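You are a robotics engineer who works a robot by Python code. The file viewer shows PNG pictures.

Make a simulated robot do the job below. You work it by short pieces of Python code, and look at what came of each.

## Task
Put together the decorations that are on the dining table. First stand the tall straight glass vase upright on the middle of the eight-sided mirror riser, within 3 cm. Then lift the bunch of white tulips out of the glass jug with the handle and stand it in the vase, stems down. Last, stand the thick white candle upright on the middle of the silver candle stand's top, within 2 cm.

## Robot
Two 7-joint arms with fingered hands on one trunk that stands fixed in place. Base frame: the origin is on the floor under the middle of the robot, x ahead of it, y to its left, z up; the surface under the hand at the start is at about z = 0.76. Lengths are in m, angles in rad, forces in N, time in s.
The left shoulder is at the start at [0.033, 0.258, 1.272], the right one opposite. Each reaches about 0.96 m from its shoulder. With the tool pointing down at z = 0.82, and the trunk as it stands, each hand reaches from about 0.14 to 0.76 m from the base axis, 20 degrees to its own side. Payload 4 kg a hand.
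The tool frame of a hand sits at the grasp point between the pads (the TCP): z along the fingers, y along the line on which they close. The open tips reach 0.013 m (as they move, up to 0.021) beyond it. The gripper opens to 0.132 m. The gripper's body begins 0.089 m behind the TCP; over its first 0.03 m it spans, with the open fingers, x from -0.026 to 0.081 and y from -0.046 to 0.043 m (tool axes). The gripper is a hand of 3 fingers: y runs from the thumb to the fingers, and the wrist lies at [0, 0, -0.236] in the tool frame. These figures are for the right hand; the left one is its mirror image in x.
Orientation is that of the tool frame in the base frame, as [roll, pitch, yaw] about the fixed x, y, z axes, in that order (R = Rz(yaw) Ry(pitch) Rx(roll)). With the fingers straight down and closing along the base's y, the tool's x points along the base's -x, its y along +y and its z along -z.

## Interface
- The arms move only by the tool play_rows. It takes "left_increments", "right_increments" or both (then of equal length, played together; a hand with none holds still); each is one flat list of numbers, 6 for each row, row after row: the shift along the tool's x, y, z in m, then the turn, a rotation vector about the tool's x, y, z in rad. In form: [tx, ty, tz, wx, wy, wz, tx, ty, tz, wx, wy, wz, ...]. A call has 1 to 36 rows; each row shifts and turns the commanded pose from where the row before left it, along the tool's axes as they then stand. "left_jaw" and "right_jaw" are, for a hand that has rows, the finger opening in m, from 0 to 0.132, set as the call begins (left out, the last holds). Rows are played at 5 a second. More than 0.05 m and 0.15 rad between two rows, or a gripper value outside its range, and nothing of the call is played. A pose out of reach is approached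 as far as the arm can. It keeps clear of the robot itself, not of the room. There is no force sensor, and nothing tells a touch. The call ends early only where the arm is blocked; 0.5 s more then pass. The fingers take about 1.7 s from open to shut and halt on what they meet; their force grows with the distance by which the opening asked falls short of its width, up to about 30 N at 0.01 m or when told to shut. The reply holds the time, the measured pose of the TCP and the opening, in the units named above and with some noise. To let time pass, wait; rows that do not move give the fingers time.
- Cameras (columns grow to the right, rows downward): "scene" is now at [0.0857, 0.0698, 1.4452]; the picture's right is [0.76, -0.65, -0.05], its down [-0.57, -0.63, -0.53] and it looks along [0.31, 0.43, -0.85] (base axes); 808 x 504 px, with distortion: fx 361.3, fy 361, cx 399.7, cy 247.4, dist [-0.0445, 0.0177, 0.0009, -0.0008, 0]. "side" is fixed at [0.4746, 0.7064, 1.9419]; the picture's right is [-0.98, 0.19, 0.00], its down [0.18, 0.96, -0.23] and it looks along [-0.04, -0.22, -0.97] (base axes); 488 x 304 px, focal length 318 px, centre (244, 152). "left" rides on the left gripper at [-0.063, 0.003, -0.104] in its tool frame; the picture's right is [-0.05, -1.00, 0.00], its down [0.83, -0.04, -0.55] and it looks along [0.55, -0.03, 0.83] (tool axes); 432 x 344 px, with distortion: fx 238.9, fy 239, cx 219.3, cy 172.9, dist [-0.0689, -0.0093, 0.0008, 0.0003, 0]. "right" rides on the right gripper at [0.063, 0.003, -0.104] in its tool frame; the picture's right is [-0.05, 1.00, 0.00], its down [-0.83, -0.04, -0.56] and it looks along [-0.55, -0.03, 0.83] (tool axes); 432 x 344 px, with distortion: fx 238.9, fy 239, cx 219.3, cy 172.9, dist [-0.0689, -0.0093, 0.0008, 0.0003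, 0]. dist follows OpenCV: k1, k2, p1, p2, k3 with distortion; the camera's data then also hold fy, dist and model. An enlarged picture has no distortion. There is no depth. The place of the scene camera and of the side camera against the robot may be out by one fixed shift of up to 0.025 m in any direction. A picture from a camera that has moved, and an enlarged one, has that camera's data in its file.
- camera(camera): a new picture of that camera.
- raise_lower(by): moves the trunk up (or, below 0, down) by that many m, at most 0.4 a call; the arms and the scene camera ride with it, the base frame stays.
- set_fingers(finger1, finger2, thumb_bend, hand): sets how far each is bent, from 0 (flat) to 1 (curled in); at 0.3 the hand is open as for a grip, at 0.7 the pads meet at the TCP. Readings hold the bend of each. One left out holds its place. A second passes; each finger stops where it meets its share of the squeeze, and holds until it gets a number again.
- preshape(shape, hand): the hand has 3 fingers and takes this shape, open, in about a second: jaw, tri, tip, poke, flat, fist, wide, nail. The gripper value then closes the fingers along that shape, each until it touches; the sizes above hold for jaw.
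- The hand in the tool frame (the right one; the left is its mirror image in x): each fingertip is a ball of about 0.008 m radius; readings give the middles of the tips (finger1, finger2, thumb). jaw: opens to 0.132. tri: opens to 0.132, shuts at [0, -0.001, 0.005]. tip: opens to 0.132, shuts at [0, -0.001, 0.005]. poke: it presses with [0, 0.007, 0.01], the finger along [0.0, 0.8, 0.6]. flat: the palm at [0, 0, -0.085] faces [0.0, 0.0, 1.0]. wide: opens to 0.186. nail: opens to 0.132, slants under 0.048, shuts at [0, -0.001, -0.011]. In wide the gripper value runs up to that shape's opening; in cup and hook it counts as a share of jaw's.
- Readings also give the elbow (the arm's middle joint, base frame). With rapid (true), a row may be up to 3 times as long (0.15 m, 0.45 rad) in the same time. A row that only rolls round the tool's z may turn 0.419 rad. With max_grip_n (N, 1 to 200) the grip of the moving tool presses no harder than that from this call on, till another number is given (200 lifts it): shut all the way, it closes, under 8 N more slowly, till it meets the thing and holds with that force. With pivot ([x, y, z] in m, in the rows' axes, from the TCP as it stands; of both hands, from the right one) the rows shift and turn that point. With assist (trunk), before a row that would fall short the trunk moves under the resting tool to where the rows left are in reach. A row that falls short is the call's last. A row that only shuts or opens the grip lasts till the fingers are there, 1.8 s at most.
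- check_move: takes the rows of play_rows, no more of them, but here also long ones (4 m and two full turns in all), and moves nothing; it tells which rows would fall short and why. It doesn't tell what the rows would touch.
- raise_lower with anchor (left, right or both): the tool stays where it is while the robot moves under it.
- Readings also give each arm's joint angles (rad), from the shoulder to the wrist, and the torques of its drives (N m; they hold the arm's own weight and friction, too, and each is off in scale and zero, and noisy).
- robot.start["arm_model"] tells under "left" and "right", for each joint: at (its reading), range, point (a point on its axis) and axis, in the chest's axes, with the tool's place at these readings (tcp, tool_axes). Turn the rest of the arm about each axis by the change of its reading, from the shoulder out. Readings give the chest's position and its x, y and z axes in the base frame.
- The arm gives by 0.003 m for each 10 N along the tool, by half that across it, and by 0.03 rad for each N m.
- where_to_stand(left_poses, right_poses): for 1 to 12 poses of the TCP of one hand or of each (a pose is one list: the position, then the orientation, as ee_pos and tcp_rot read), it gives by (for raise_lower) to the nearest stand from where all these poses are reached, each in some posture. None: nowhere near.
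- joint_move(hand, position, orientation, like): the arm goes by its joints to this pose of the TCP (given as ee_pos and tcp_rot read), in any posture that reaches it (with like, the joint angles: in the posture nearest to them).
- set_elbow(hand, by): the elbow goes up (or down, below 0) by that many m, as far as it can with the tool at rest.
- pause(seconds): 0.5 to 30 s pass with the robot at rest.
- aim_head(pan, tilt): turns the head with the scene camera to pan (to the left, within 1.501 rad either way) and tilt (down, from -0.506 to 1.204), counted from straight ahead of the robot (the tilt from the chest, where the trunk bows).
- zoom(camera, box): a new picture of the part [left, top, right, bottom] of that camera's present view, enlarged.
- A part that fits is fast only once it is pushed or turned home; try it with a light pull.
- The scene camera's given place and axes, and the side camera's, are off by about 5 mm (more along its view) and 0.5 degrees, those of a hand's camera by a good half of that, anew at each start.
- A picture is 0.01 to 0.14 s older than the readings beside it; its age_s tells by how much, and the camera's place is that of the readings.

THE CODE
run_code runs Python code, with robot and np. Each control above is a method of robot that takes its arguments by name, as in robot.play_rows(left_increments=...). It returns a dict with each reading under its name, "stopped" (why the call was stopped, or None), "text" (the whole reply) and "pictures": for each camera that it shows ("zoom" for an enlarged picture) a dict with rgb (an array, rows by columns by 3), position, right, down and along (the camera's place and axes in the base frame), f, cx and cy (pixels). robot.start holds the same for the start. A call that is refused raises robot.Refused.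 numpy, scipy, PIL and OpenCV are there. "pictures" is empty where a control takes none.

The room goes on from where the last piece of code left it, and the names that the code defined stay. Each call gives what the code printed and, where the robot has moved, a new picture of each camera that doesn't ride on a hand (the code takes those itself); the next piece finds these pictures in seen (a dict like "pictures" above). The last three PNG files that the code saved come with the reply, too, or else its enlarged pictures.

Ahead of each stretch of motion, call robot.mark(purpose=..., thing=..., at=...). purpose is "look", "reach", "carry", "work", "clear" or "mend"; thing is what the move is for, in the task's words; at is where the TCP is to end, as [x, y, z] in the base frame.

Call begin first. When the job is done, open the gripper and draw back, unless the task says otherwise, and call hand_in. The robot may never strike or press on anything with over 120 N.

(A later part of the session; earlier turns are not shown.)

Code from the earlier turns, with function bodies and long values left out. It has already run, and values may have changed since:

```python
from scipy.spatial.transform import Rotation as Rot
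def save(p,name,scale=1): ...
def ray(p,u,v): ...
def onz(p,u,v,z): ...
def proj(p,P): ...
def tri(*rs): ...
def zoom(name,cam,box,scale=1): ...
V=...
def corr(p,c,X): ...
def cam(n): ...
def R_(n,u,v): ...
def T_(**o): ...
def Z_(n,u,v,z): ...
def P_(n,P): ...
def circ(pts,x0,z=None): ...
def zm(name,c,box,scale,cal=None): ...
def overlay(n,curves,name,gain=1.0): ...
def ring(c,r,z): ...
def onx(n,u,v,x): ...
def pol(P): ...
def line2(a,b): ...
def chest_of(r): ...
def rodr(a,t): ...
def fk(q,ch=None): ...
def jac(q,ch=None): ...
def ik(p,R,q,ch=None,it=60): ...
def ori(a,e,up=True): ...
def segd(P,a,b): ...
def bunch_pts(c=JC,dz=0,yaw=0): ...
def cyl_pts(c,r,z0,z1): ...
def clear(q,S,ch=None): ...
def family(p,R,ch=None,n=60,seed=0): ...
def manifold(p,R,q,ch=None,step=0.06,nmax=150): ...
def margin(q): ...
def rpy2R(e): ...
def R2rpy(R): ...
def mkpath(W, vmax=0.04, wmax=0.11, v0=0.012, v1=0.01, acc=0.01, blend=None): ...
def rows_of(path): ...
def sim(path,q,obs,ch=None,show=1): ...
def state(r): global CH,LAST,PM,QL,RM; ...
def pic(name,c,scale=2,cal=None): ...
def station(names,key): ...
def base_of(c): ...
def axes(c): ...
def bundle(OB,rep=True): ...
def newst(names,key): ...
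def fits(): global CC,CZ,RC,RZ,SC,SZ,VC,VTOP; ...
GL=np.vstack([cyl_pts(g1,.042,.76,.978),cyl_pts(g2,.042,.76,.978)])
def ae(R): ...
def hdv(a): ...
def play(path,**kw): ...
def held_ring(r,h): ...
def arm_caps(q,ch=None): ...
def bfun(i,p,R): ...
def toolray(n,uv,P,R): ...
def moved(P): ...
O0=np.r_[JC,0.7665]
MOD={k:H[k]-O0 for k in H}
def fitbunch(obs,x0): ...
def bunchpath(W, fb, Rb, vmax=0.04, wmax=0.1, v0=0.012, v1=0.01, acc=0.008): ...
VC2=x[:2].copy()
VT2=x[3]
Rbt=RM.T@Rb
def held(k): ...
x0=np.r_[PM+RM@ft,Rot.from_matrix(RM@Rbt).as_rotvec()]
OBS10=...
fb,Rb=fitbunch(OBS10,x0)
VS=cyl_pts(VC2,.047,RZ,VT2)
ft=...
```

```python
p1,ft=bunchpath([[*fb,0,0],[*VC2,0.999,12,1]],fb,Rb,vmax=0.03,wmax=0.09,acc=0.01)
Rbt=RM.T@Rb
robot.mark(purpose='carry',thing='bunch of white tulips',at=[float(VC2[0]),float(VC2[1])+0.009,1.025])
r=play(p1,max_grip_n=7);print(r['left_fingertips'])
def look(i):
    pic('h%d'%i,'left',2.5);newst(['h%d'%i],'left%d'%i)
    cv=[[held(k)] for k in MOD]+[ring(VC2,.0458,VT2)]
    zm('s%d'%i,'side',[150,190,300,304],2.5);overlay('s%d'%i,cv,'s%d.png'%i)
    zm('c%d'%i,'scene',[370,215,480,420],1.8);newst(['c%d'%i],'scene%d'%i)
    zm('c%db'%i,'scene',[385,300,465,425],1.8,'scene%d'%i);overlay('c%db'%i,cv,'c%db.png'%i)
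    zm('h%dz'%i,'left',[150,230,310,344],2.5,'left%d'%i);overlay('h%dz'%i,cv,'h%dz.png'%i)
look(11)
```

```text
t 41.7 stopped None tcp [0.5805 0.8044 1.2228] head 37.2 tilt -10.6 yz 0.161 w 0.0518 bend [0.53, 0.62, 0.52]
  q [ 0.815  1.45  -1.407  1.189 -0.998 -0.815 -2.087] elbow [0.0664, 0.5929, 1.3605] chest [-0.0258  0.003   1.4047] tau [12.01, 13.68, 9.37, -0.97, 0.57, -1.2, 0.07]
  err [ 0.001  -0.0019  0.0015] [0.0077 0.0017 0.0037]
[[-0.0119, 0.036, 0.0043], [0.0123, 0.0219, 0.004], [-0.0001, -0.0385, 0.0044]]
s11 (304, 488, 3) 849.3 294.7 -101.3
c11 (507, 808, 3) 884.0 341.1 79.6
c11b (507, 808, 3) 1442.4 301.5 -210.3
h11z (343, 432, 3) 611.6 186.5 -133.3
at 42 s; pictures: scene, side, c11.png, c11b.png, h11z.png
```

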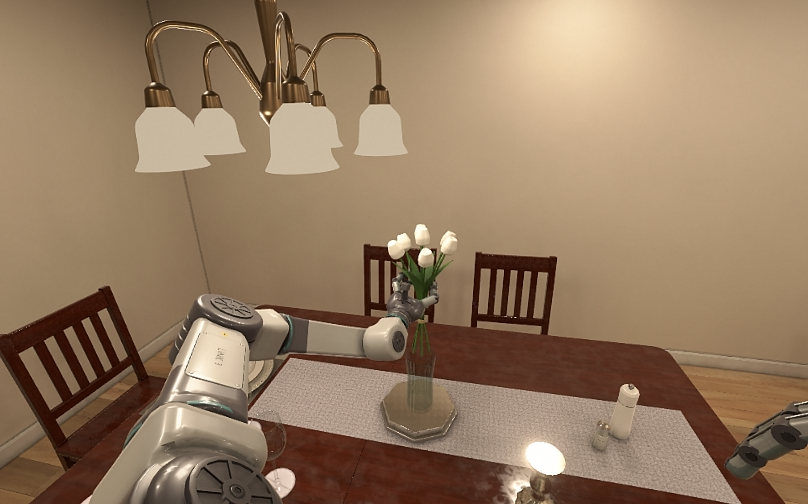

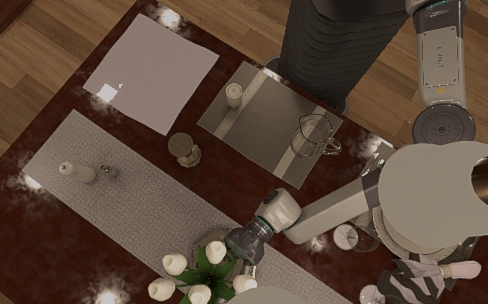

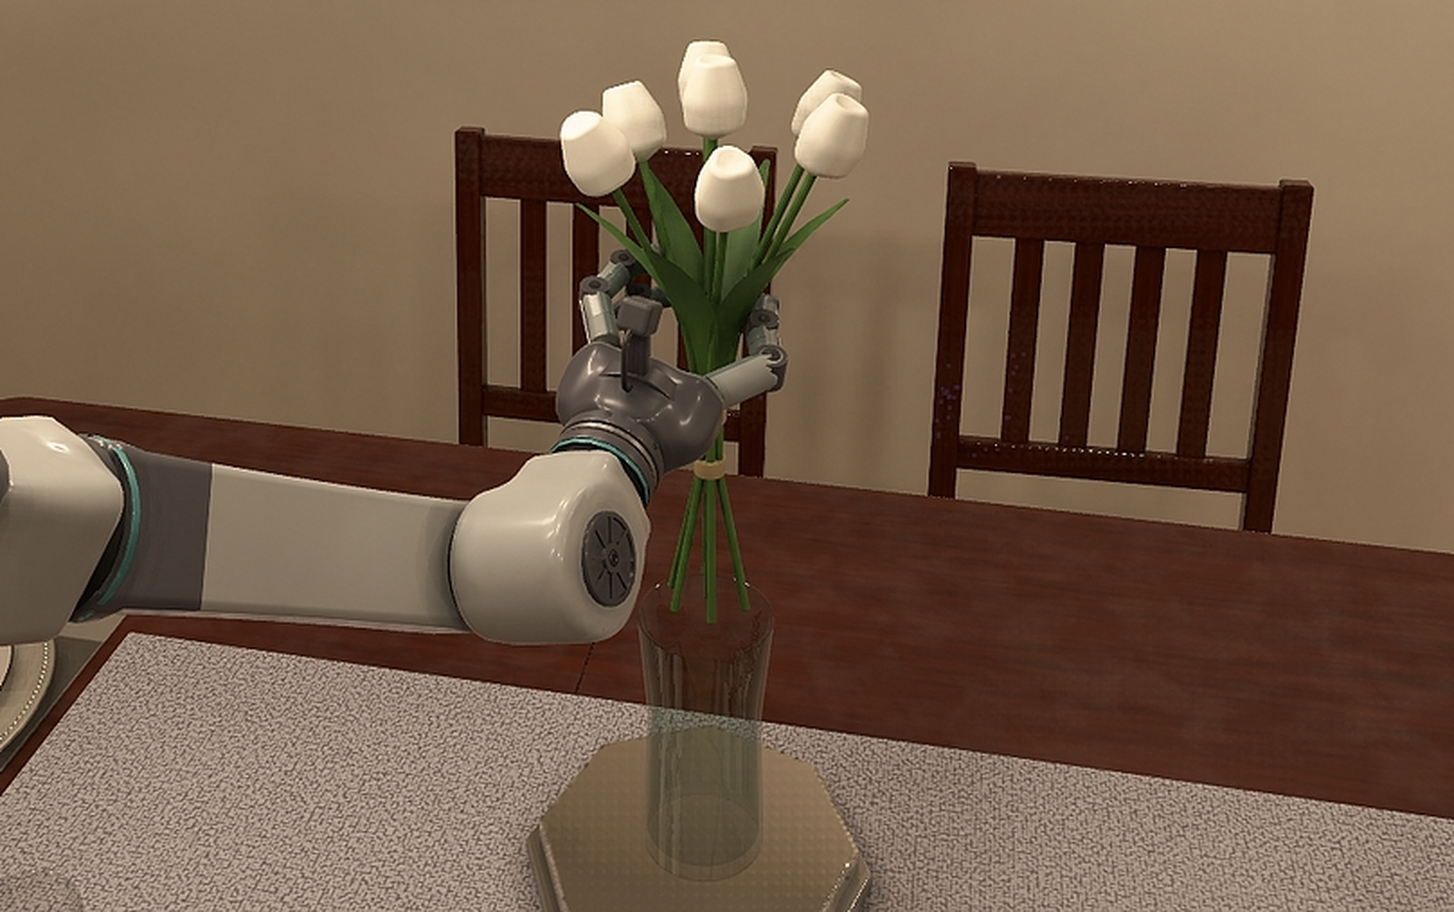

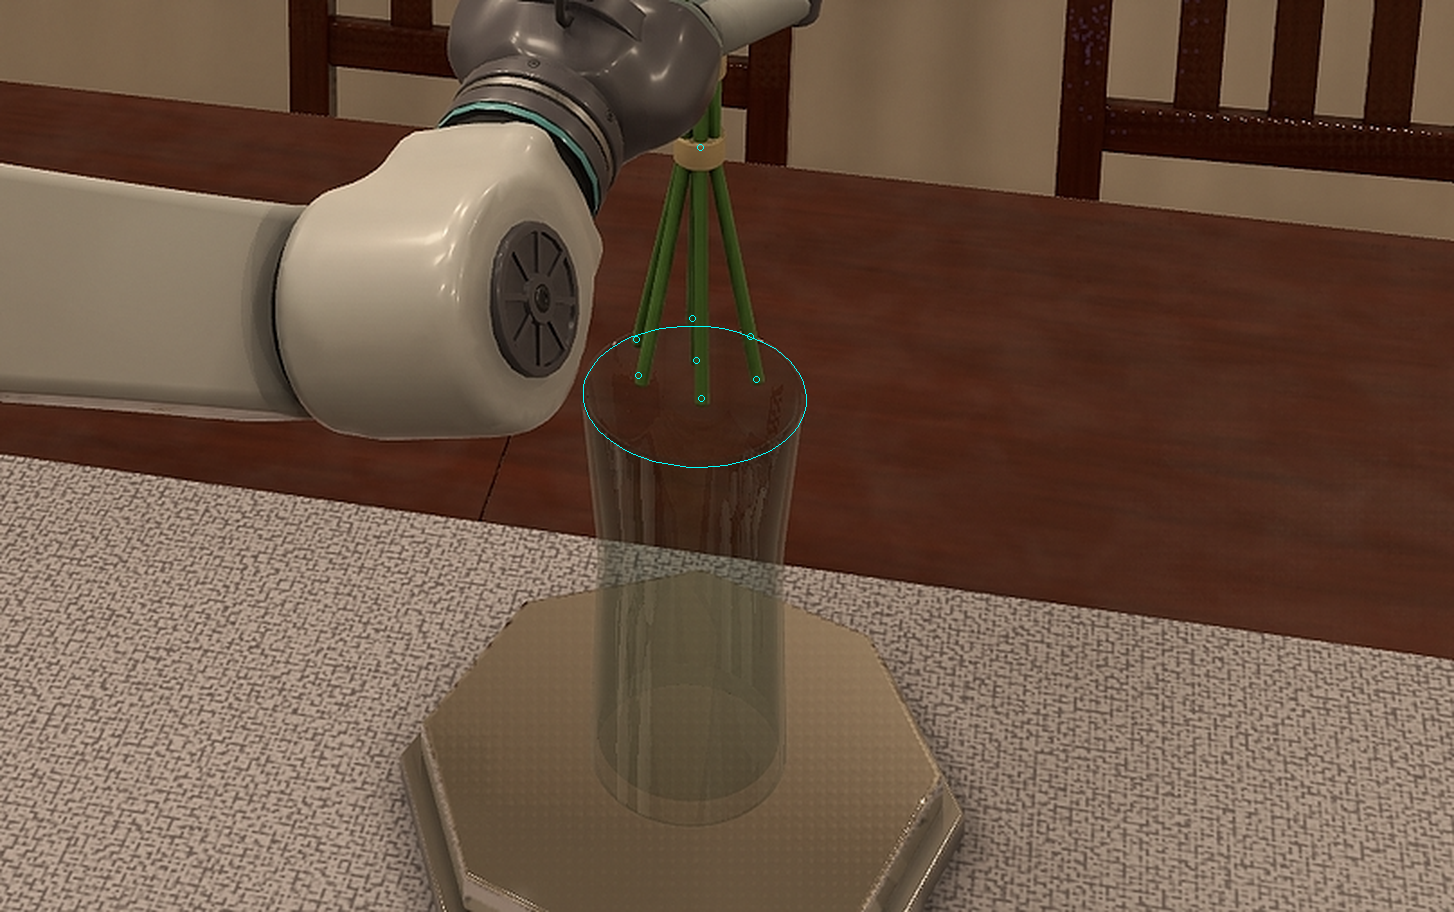

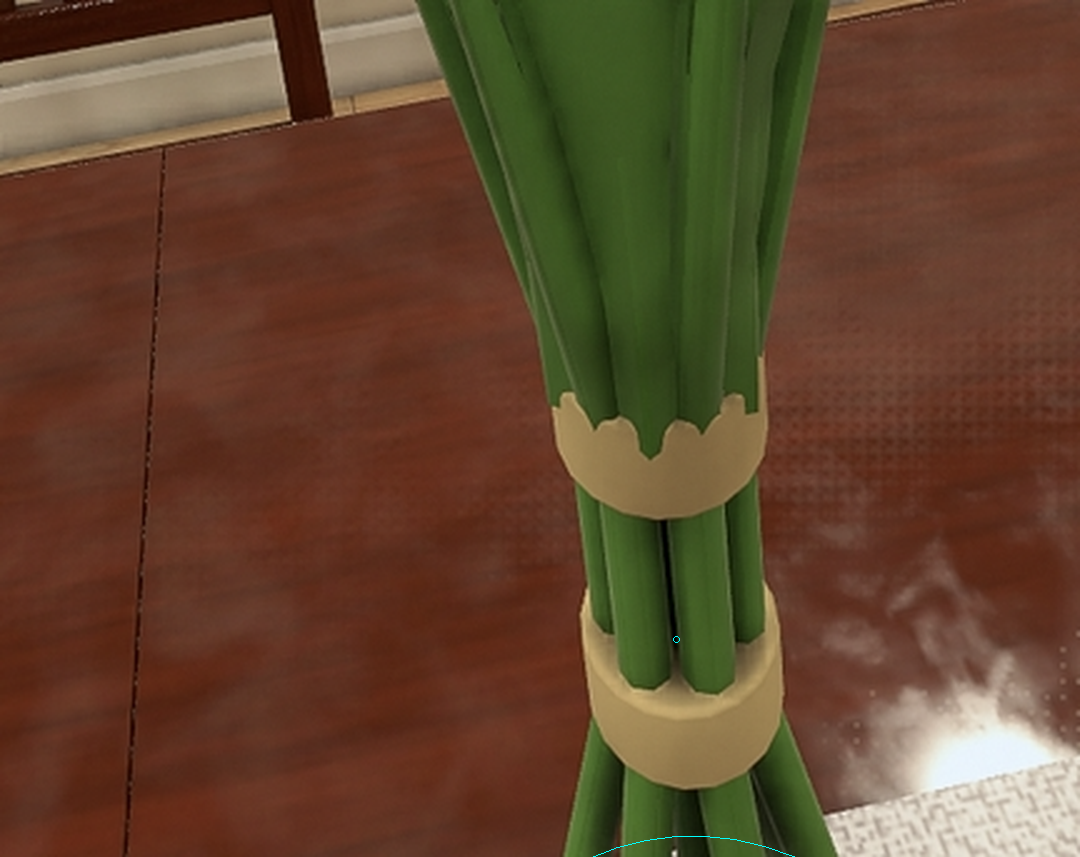

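```python
print('tie',T_(cj2=(673,490),h6b=(527,335)),T_(cj2=(673,490),h6b=(527,335))[0]-O0)
print({k:P_('s11',held(k))[0].round() for k in MOD})
print({k:P_('c11',held(k))[0].round() for k in MOD})
save(V['s11'][0],'s11.png',2.5);save(V['h11'][0],'h11.png',2.5)
```

```text
tie (array([0.1973, 0.4367, 0.8644]), [0.0007, 0.0007]) [-0.0002 -0.0009  0.0979]
{'A': array([560., 968.]), 'B': array([ 285., 1079.]), 'C': array([787., 625.]), 'D': array([555., 371.]), 'E': array([429., 716.]), 'F': array([236., 465.]), 'G': array([135., 661.]), 'stem0': array([558., 531.]), 'stem1': array([599., 583.]), 'stem2': array([623., 520.]), 'stem3': array([534., 595.]), 'stem4': array([495., 542.]), 'leafB': array([682., 471.]), 'leafF': array([741., 754.]), 'leafD': array([437., 362.]), 'stem5': array([519., 479.]), 'stem6': array([579., 471.]), 'tie': array([535., 564.])}
{'A': array([625.,  85.]), 'B': array([710.,  41.]), 'C': array([583., 125.]), 'D': array([735., 164.]), 'E': array([718.,  59.]), 'F': array([850., 104.]), 'G': array([845.,  76.]), 'stem0': array([708., 596.]), 'stem1': array([672., 584.]), 'stem2': array([673., 605.]), 'stem3': array([706., 571.]), 'stem4': array([741., 582.]), 'leafB': array([655., 249.]), 'leafF': array([578., 201.]), 'leafD': array([798., 248.]), 'stem5': array([745., 608.]), 'stem6': array([712., 620.]), 'tie': array([711., 466.])}
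at 42 s; pictures: s11.png, h11.png
```

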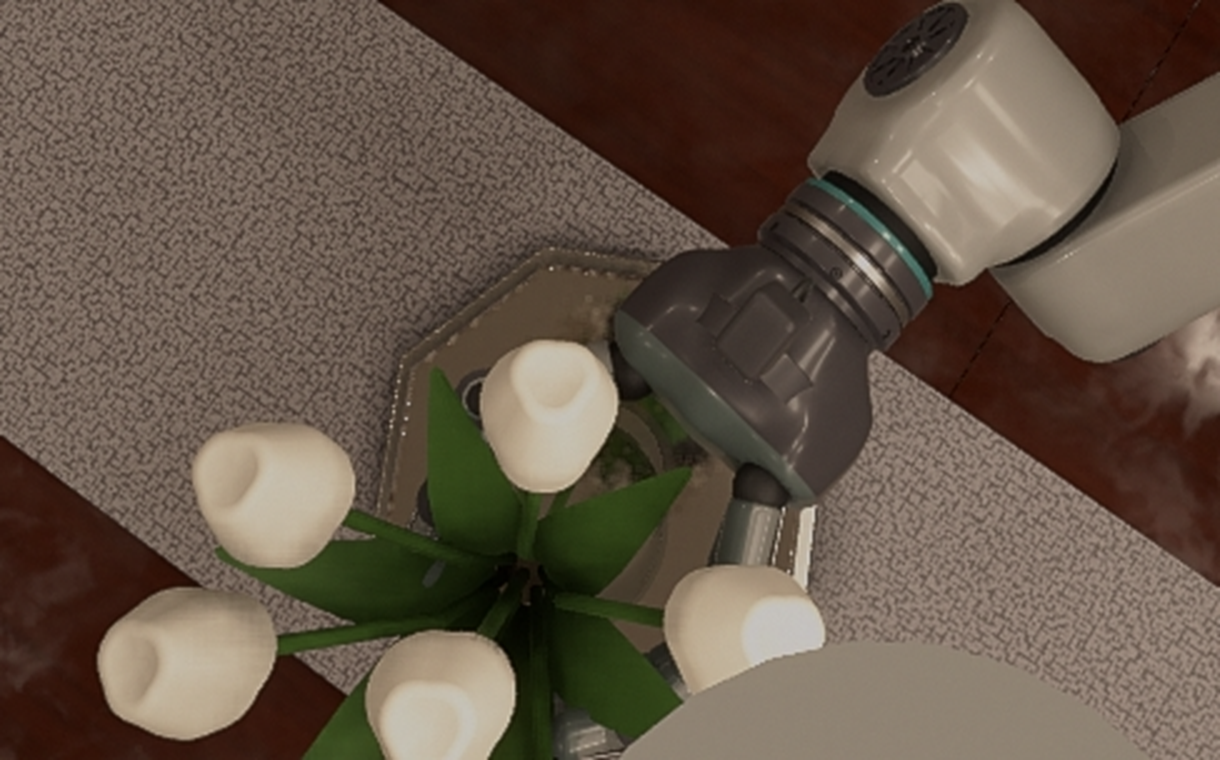

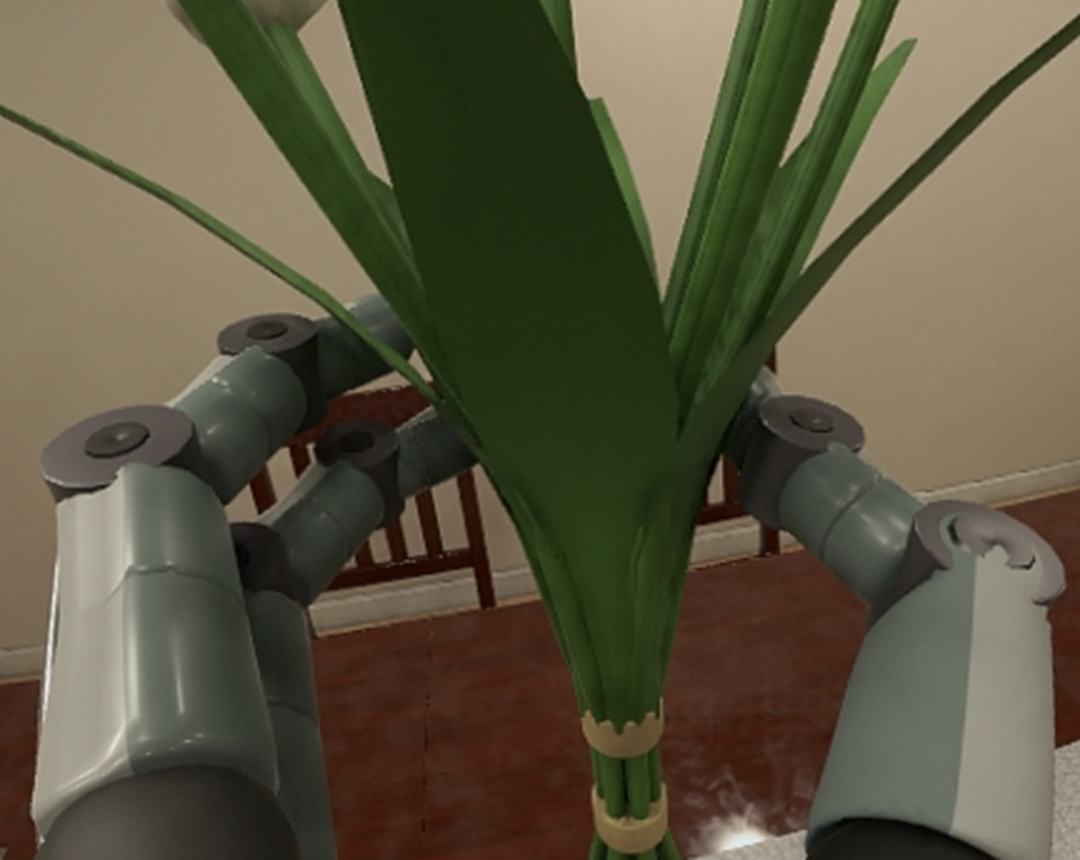

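```python
MOD['tie']=np.array([0,0,0.098])
x0=np.r_[PM+RM@ft,Rot.from_matrix(RM@Rbt).as_rotvec()]
fb,Rb=fitbunch({'c11':{'C':(580,124),'A':(622,88),'D':(733,160),'E':(714,59),'F':(847,102),'G':(843,78),'leafF':(577,204),'leafD':(796,249)},
'c11b':{'tie':(699,152),'stem2':(641,380),'stem6':(702,401),'stem5':(758,379),'stem1':(639,342)},
's11':{'D':(549,378),'F':(230,472),'G':(131,666),'C':(783,633),'E':(425,722),'leafD':(436,369),'leafB':(686,470)},
'h11z':{'tie':(683,680)}},x0)
print('vase',VC2,circ({'c11b':[(583,395),(614,343),(760,340),(807,400),(697,467)]},[.58,.8,.045,.98],VT2))
VT=np.array([0.5814,0.7975])
p2,ft=bunchpath([[*fb,0,0],[*VT,0.965,1,0.7],[*VT,0.93,2,1],[*VT,0.835,4,1]],fb,Rb,vmax=0.02,v0=0.008,v1=0.008,acc=0.006)
Q=sim(p2,QL,{'gl':GL,'vase':VS},show=3);print([ (p+R@ft).round(3).tolist() for p,R in p2])
print(robot.check_move(left_increments=rows_of(p2))['text'])
```

```text
res {'c11C': 0.6, 'c11A': 0.7, 'c11D': 0.8, 'c11E': 0.5, 'c11F': 0.5, 'c11G': 0.7, 'c11leafF': 0.6, 'c11leafD': 0.7, 'c11btie': 1.0, 'c11bstem2': 0.3, 'c11bstem6': 0.4, 'c11bstem5': 0.8, 'c11bstem1': 0.6, 's11D': 0.7, 's11F': 0.8, 's11G': 0.8, 's11C': 0.6, 's11E': 0.7, 's11leafD': 0.5, 's11leafB': 0.8, 'h11ztie': 0.9}
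foot [0.5809 0.7949 0.9998] axis [0.0048 0.0031 1.    ] tilt deg 0.3 | tool: foot [ 0.2141 -0.0437 -0.0454] axis [-0.9692  0.1608  0.1865]
vase [0.5812 0.797 ] (array([0.5813, 0.7977, 0.0461]), np.float64(0.0005))
0 [0.58  0.804 1.223] True [ 0.82  1.44 -1.41  1.17 -1.01 -0.81 -2.08] [0.07 0.59 1.36] {'gl': (0.228, 'wrist'), 'vase': (0.19, 'hand')}
3 [0.58  0.806 1.189] True [ 0.79  1.37 -1.43  1.09 -1.02 -0.85 -2.04] [0.08 0.59 1.34] {'gl': (0.207, 'wrist'), 'vase': (0.157, 'hand')}
6 [0.58  0.806 1.133] True [ 0.74  1.25 -1.46  0.94 -1.02 -0.91 -1.98] [0.11 0.57 1.31] {'gl': (0.182, 'wrist'), 'vase': (0.107, 'hand')}
9 [0.579 0.806 1.083] True [ 0.71  1.12 -1.48  0.76 -1.04 -0.94 -1.9 ] [0.13 0.55 1.27] {'gl': (0.165, 'fore'), 'vase': (0.066, 'hand')}
12 [0.579 0.806 1.058] True [ 0.69  1.04 -1.5   0.64 -1.05 -0.95 -1.85] [0.14 0.54 1.25] {'gl': (0.159, 'fore'), 'vase': (0.049, 'hand')}
[[0.581, 0.795, 1.0], [0.581, 0.796, 0.994], [0.581, 0.797, 0.982], [0.581, 0.797, 0.966], [0.581, 0.798, 0.947], [0.581, 0.798, 0.929], [0.581, 0.798, 0.91], [0.581, 0.798, 0.892], [0.581, 0.798, 0.874], [0.581, 0.798, 0.86], [0.581, 0.798, 0.849], [0.581, 0.798, 0.84], [0.581, 0.798, 0.835]]
every row is in reach
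left fingertips at the last pose, as now bent (base frame): [[0.559, 0.834, 1.076], [0.568, 0.829, 1.05], [0.607, 0.781, 1.053]]
at 42 s; pictures: scene, side
```

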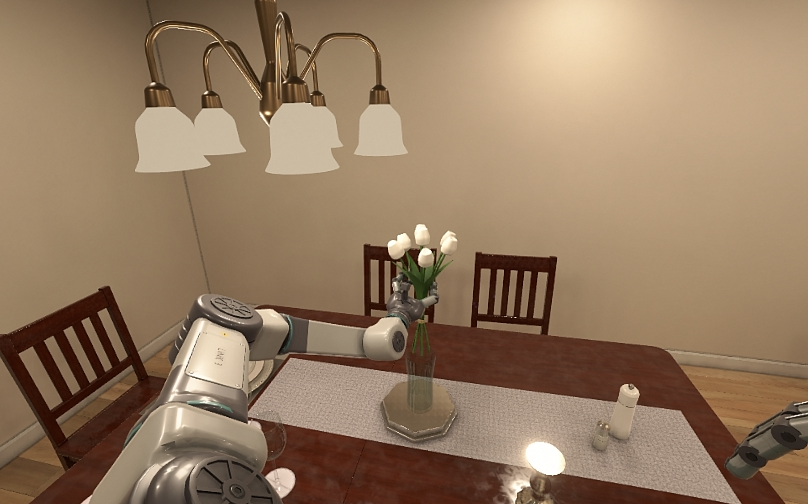

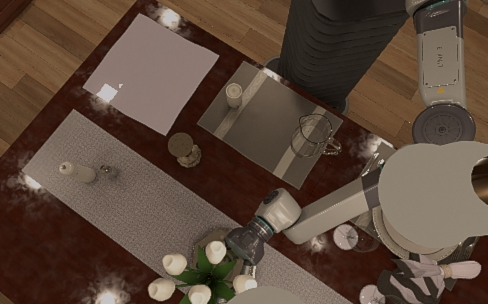

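```python
VT=np.array([0.5814,0.7985])
p2,ft=bunchpath([[*fb,0,0],[*VT,0.965,1,0.7],[*VT,0.93,2,1],[*VT,0.832,4,1]],fb,Rb,vmax=0.02,v0=0.008,v1=0.008,acc=0.006)
Rbt=RM.T@Rb
r=play(p2);print(r['left_fingertips'])
i=12
pic('h12','left',2.5);newst(['h12'],'left12')
cv=[[held(k)] for k in MOD]+[ring(VC2,.0458,VT2),ring(VC2,.0425,RZ)]
zm('s12','side',[150,190,300,304],2.5);overlay('s12',cv,'s12.png')
zm('c12','scene',[370,280,480,440],1.8);newst(['c12'],'scene12');overlay('c12',cv,'c12.png')
overlay('h12',cv,'h12.png')
```

```text
t 44.5 stopped None tcp [0.5793 0.8071 1.0534] head 41.3 tilt -10.9 yz 0.158 w 0.0514 bend [0.53, 0.62, 0.52]
  q [ 0.717  1.056 -1.567  0.672 -1.004 -0.974 -1.85 ] elbow [0.1388, 0.5375, 1.2565] chest [-0.0247  0.0018  1.403 ] tau [13.44, 14.26, 5.44, -2.13, 0.7, -1.23, 0.07]
  err [ 0.     -0.0001 -0.0016] [-0.0022 -0.0011  0.0005]
[[-0.0119, 0.036, 0.0043], [0.0123, 0.0219, 0.004], [-0.0001, -0.0385, 0.0044]]
s12 (304, 488, 3) 849.3 294.7 -101.3
c12 (507, 808, 3) 1127.0 323.7 -102.0
at 45 s; pictures: scene, side, s12.png, c12.png, h12.png
```

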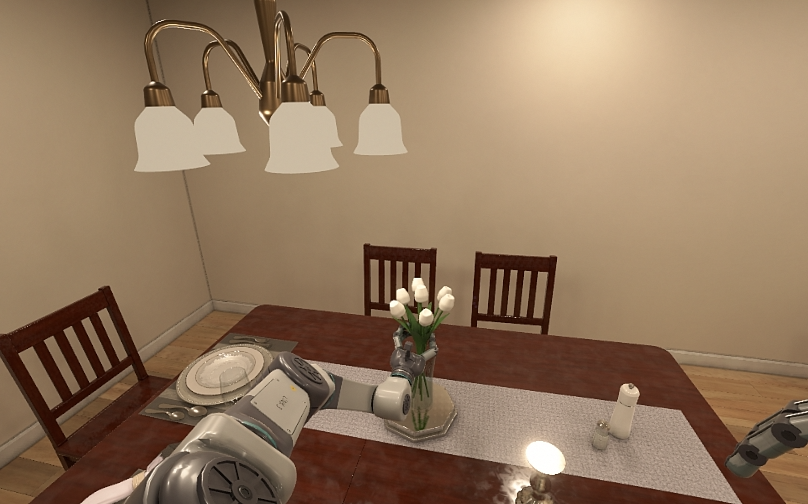

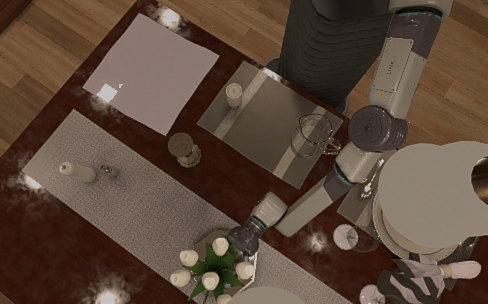

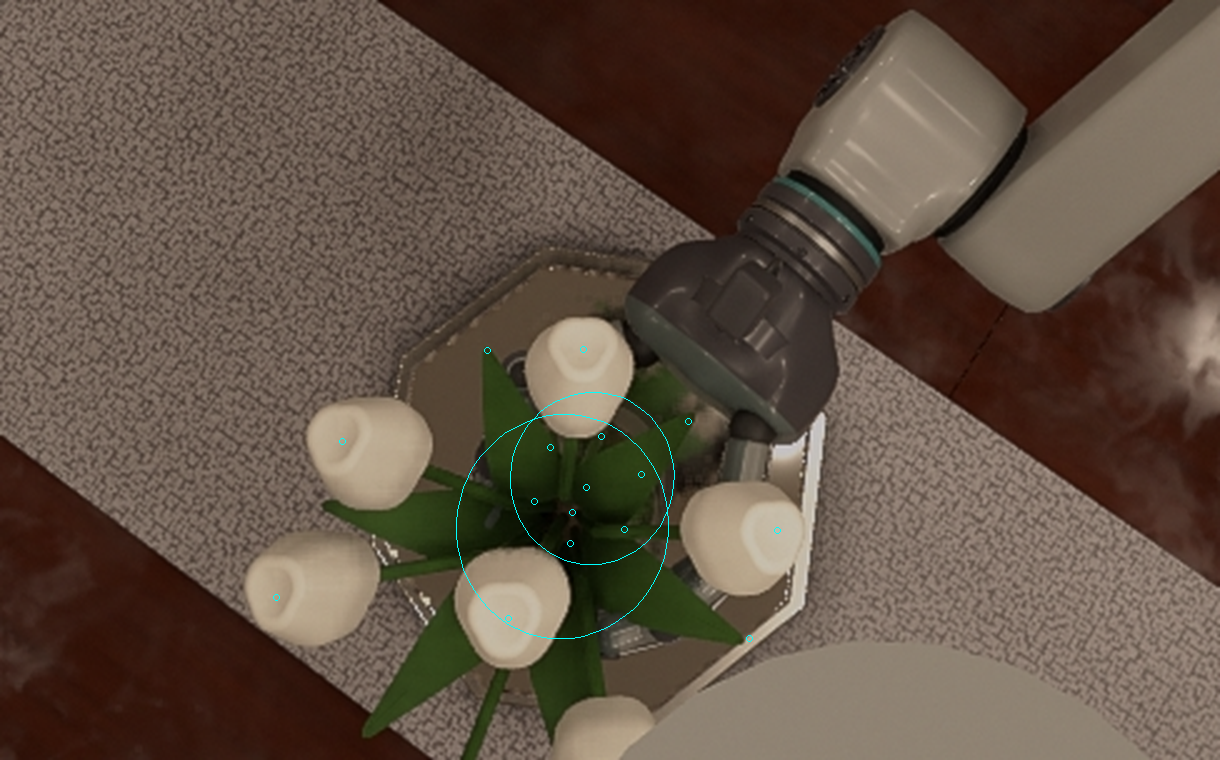

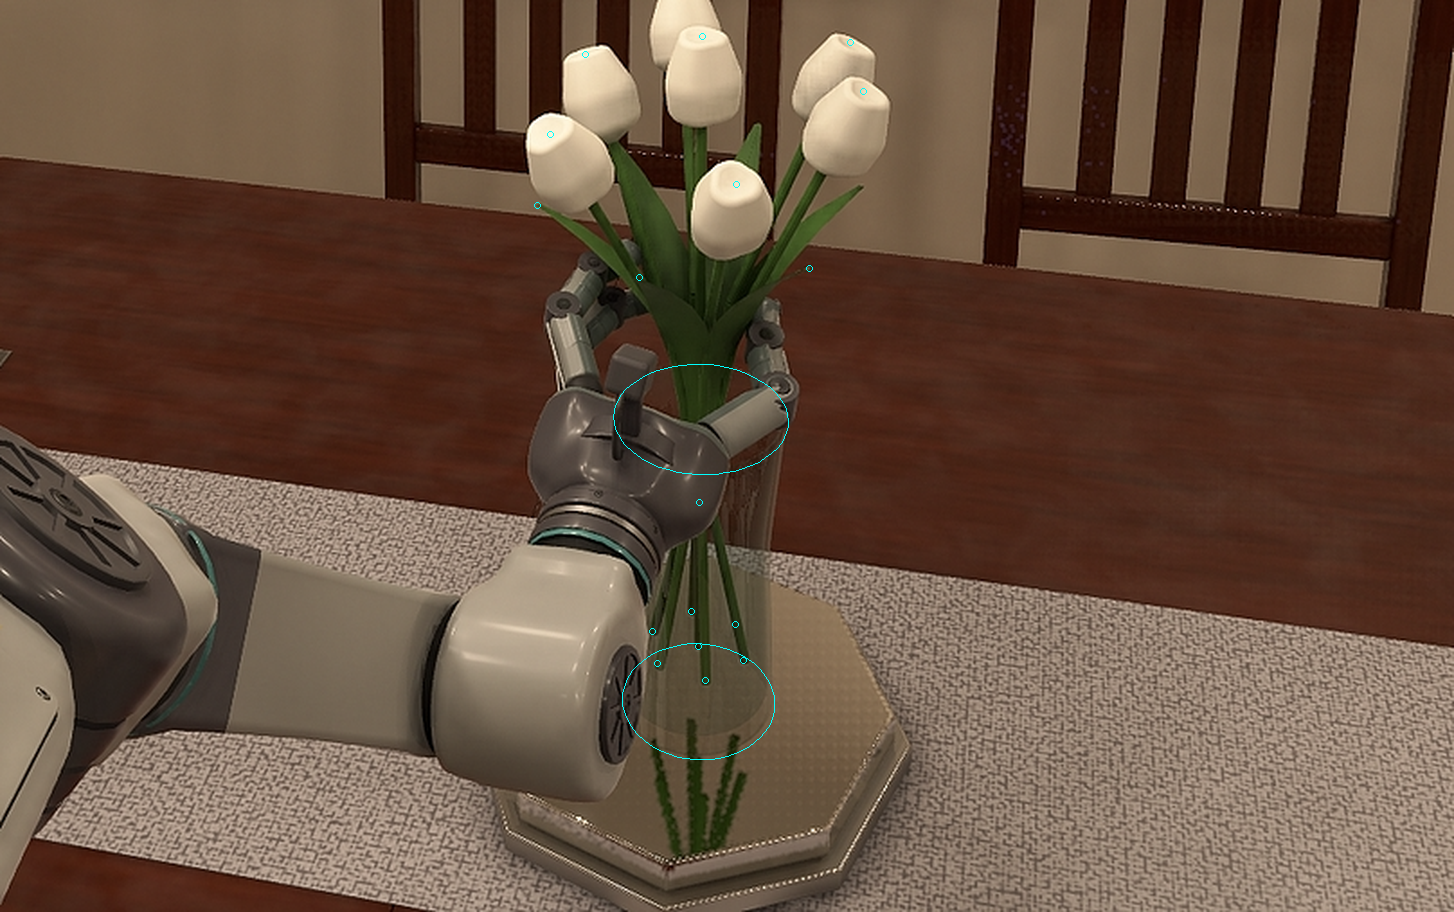

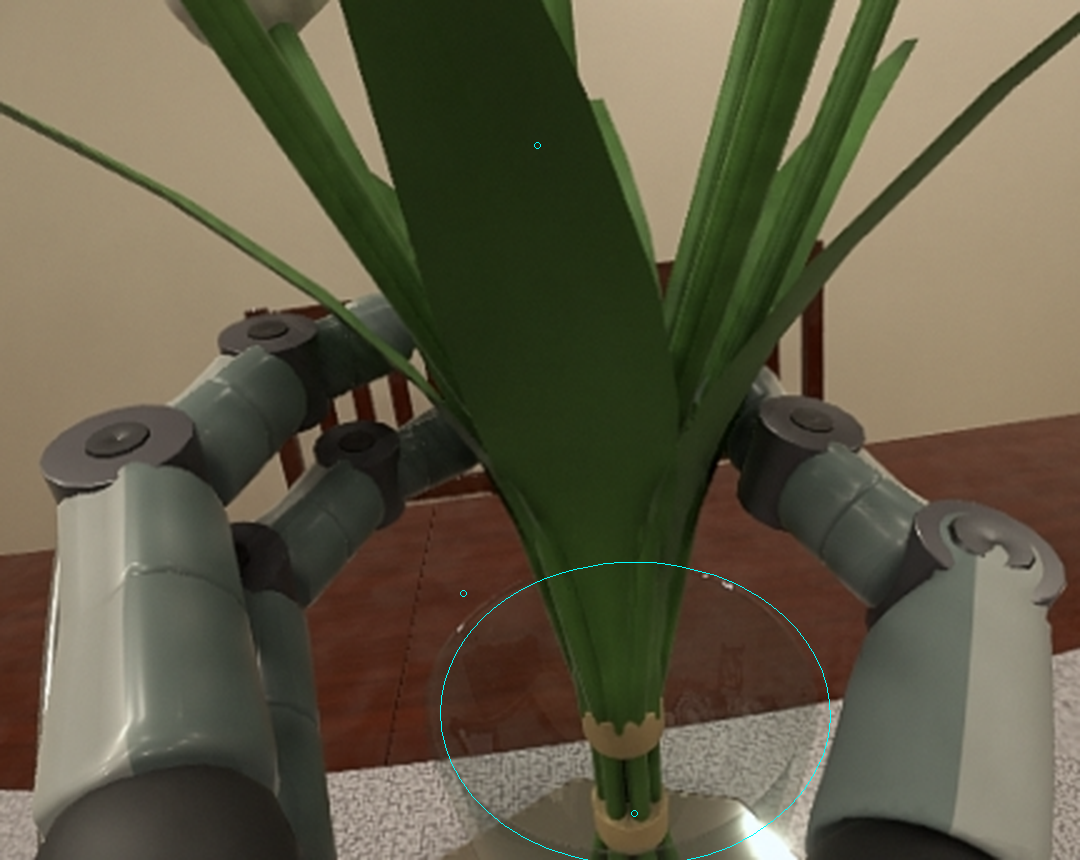

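```python
print(PM+RM@ft)
tgt=PM+[0.0,-0.001,-0.024]
path=[(PM,RM)]+[(PM+(tgt-PM)*f,RM) for f in (0.25,0.55,0.78,0.92,1.0)]
c=robot.check_move(left_increments=rows_of(path))['text'];print(c);assert 'every row is in reach' in c
r=play(path);print(r['left_fingertips'],PM+RM@ft)
pic('h13','left',2.5);newst(['h13'],'left13')
cv=[[held(k)] for k in MOD if k.startswith(('stem','tie'))]+[ring(VC2,.0458,VT2),ring(VC2,.0425,RZ)]
overlay('h13',cv,'h13.png')
zm('c13','scene',[385,360,465,440],1.8);newst(['c13'],'scene13');overlay('c13',cv,'c13o.png')
```

```text
[0.5816 0.798  0.8304]
every row is in reach
left fingertips at the last pose, as now bent (base frame): [[0.559, 0.834, 1.049], [0.568, 0.828, 1.023], [0.607, 0.781, 1.026]]
t 46.0 stopped None tcp [0.5795 0.8073 1.0298] head 41.3 tilt -10.9 yz 0.160 w 0.0514 bend [0.53, 0.62, 0.52]
  q [ 0.702  0.963 -1.587  0.52  -1.025 -0.963 -1.775] elbow [0.1542, 0.5188, 1.2374] chest [-0.0247  0.0017  1.403 ] tau [14.2, 13.99, 4.23, -2.51, 0.76, -1.18, 0.09]
  err [0.0002 0.0012 0.0004] [ 0.002  -0.0003  0.001 ]
[[-0.0119, 0.036, 0.0043], [0.0123, 0.0219, 0.004], [-0.0001, -0.0385, 0.0044]] [0.5819 0.7986 0.8068]
c13 (507, 808, 3) 2234.1 245.0 -699.2
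at 46 s; pictures: scene, side, h13.png, c13.png, c13o.png
```

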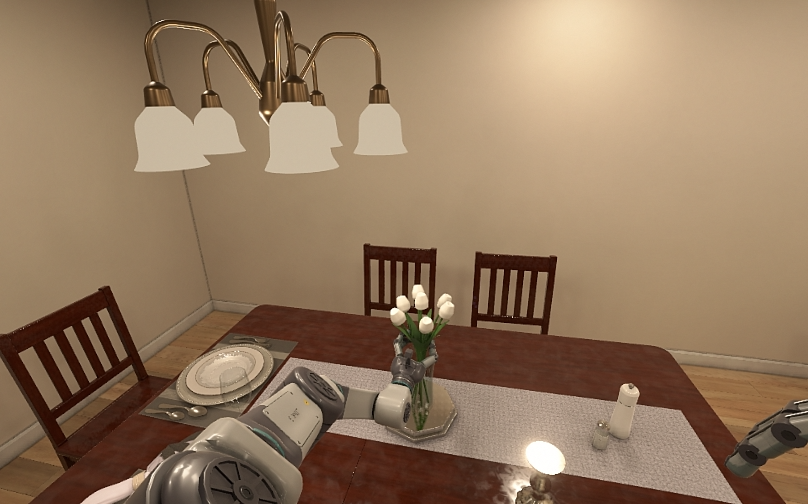

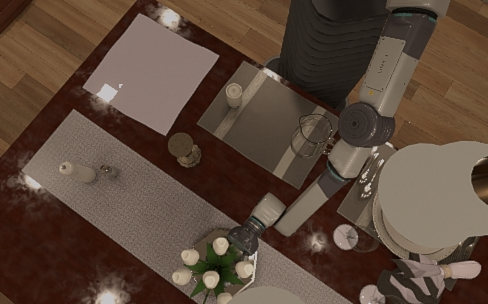

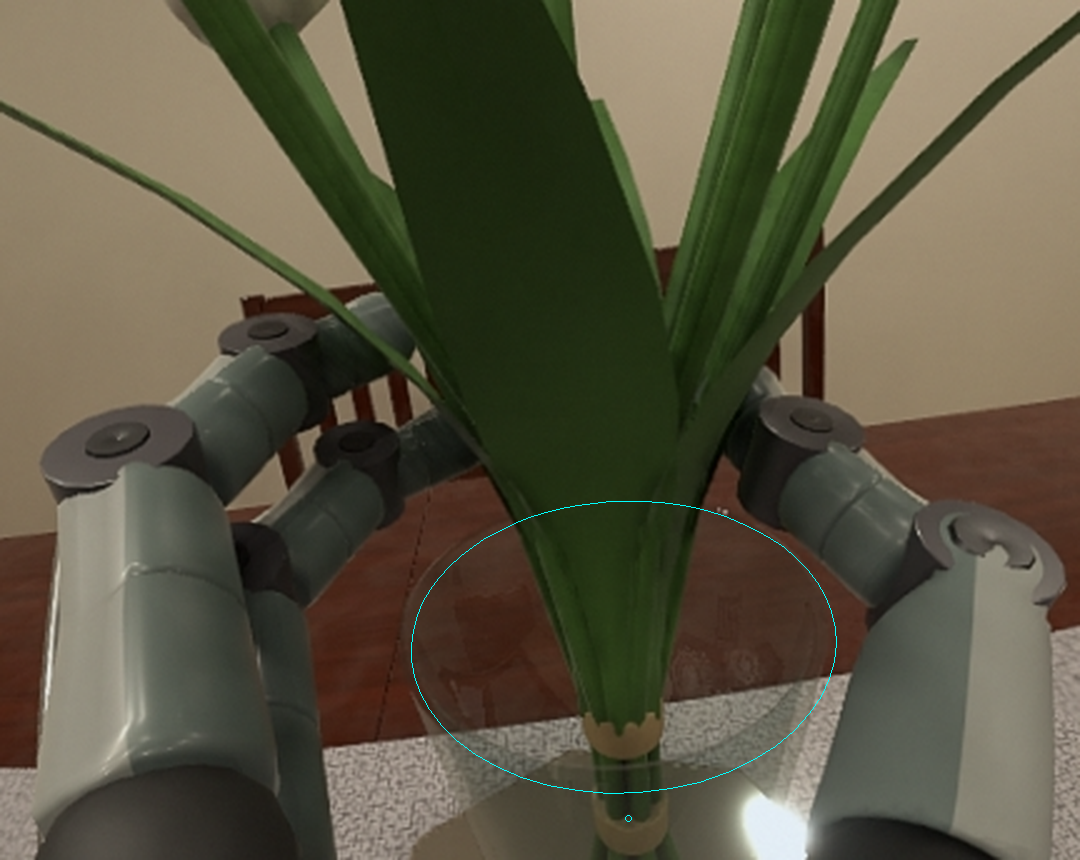

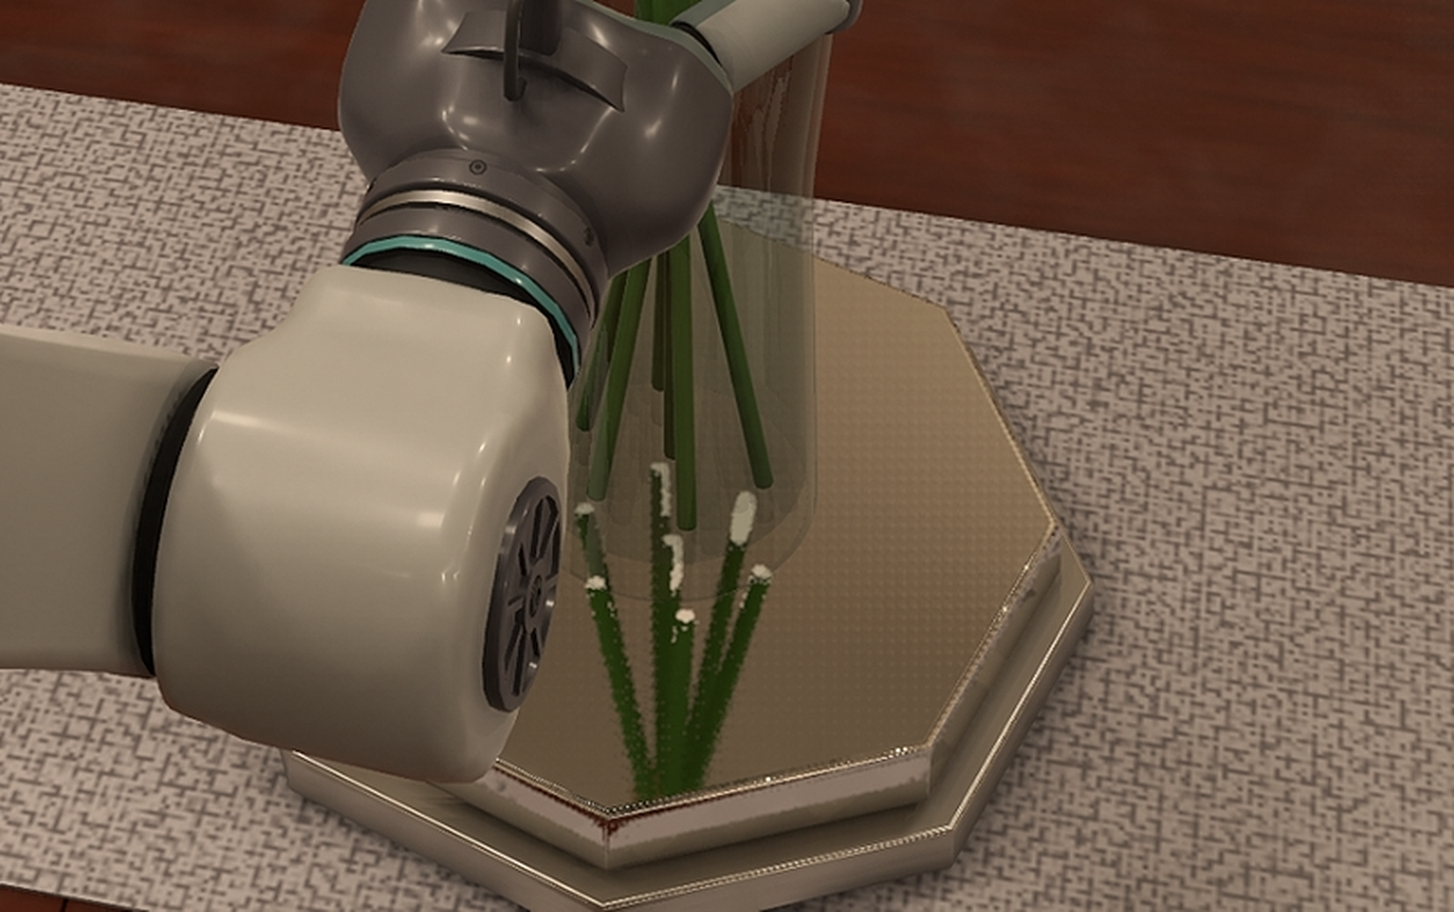

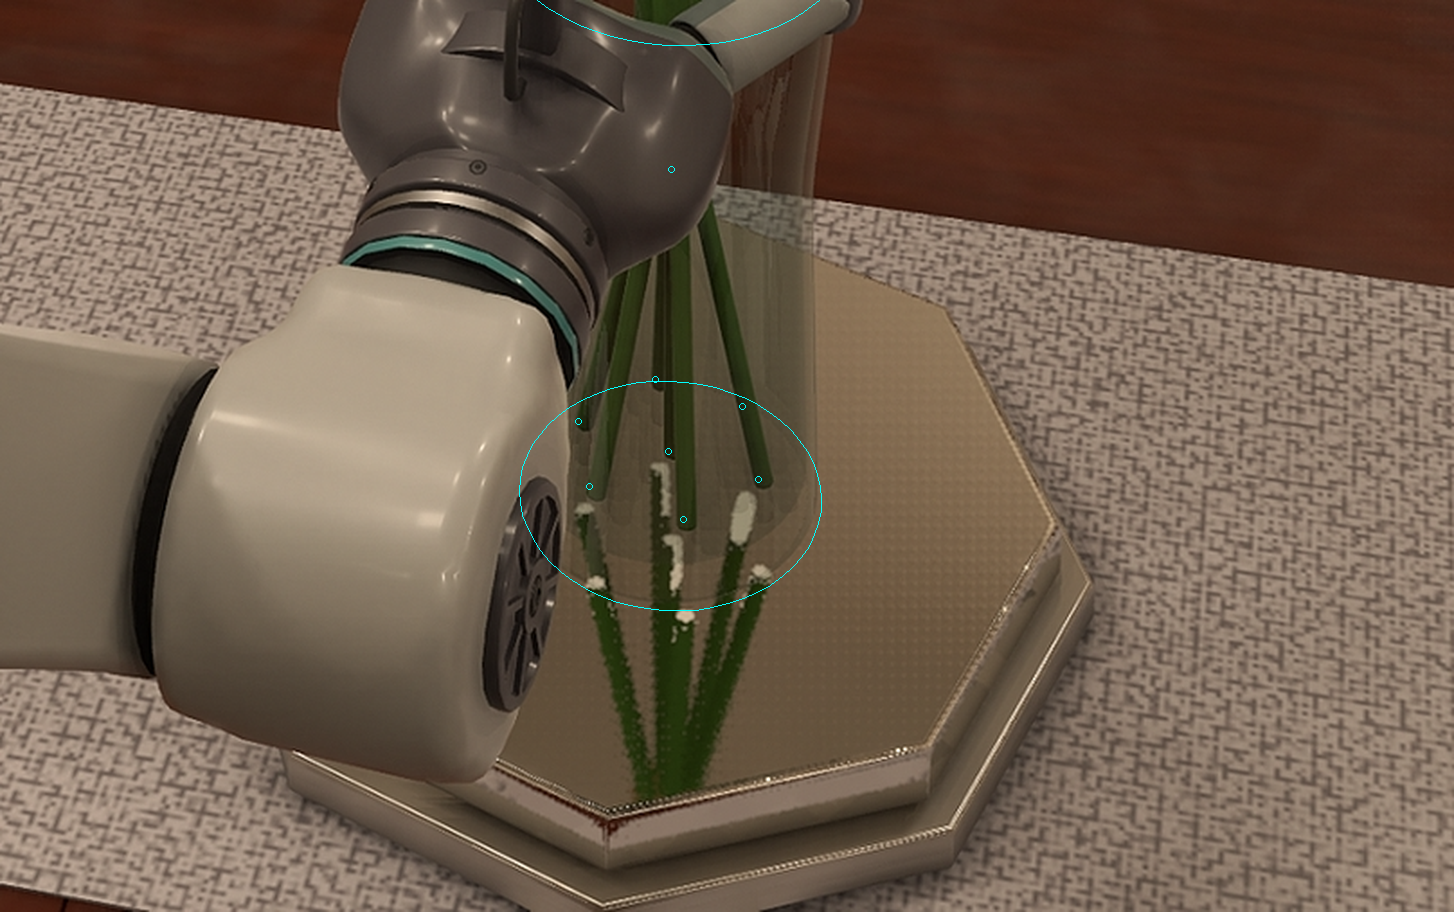

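```python
tgt=PM+[0,0,-0.0045]
r=play([(PM,RM),(PM+(tgt-PM)*0.6,RM),(tgt,RM)]);print(r['left_fingertips'])
robot.mark(purpose='clear',thing='bunch of white tulips',at=[float(x) for x in PM-0.13*hdv(41)+[0,0,0.01]])
r=robot.play_rows(left_increments=[0]*6,left_jaw=0.132);state(r)
pic('h14','left',2.5);newst(['h14'],'left14')
cv=[[held(k)] for k in MOD]+[ring(VC2,.0458,VT2),ring(VC2,.0425,RZ)]
zm('s14','side',[150,190,300,304],2.5);overlay('s14',cv,'s14.png')
zm('c14','scene',[370,280,480,440],1.8);newst(['c14'],'scene14');overlay('c14',cv,'c14.png')
```

```text
t 46.9 stopped None tcp [0.5785 0.8068 1.0264] head 41.3 tilt -11.0 yz 0.159 w 0.0504 bend [0.54, 0.63, 0.52]
  q [ 0.696  0.948 -1.59   0.49  -1.028 -0.962 -1.758] elbow [0.1537, 0.5137, 1.2324] chest [-0.0258  0.0024  1.403 ] tau [12.98, 12.17, 2.91, -2.65, 0.54, -0.59, 0.11]
  err [-0.001  -0.0005  0.0011] [-0.0002 -0.001  -0.0011]
[[-0.0122, 0.035, 0.0047], [0.0123, 0.0204, 0.0037], [-0.0001, -0.0385, 0.0044]]
t 48.7 stopped None tcp [0.579  0.8075 1.0261] head 41.3 tilt -10.9 yz 0.159 w 0.1316 bend [0.3, 0.3, 0.3]
  q [ 0.696  0.948 -1.59   0.492 -1.028 -0.962 -1.759] elbow [0.1537, 0.5137, 1.2324] chest [-0.0256  0.0028  1.403 ] tau [13.37, 12.88, 3.43, -2.65, 0.64, -0.87, 0.09]
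s14 (304, 488, 3) 849.3 294.7 -101.3
c14 (507, 808, 3) 1127.0 323.7 -102.0
at 49 s; pictures: scene, side, h14.png, s14.png, c14.png
```

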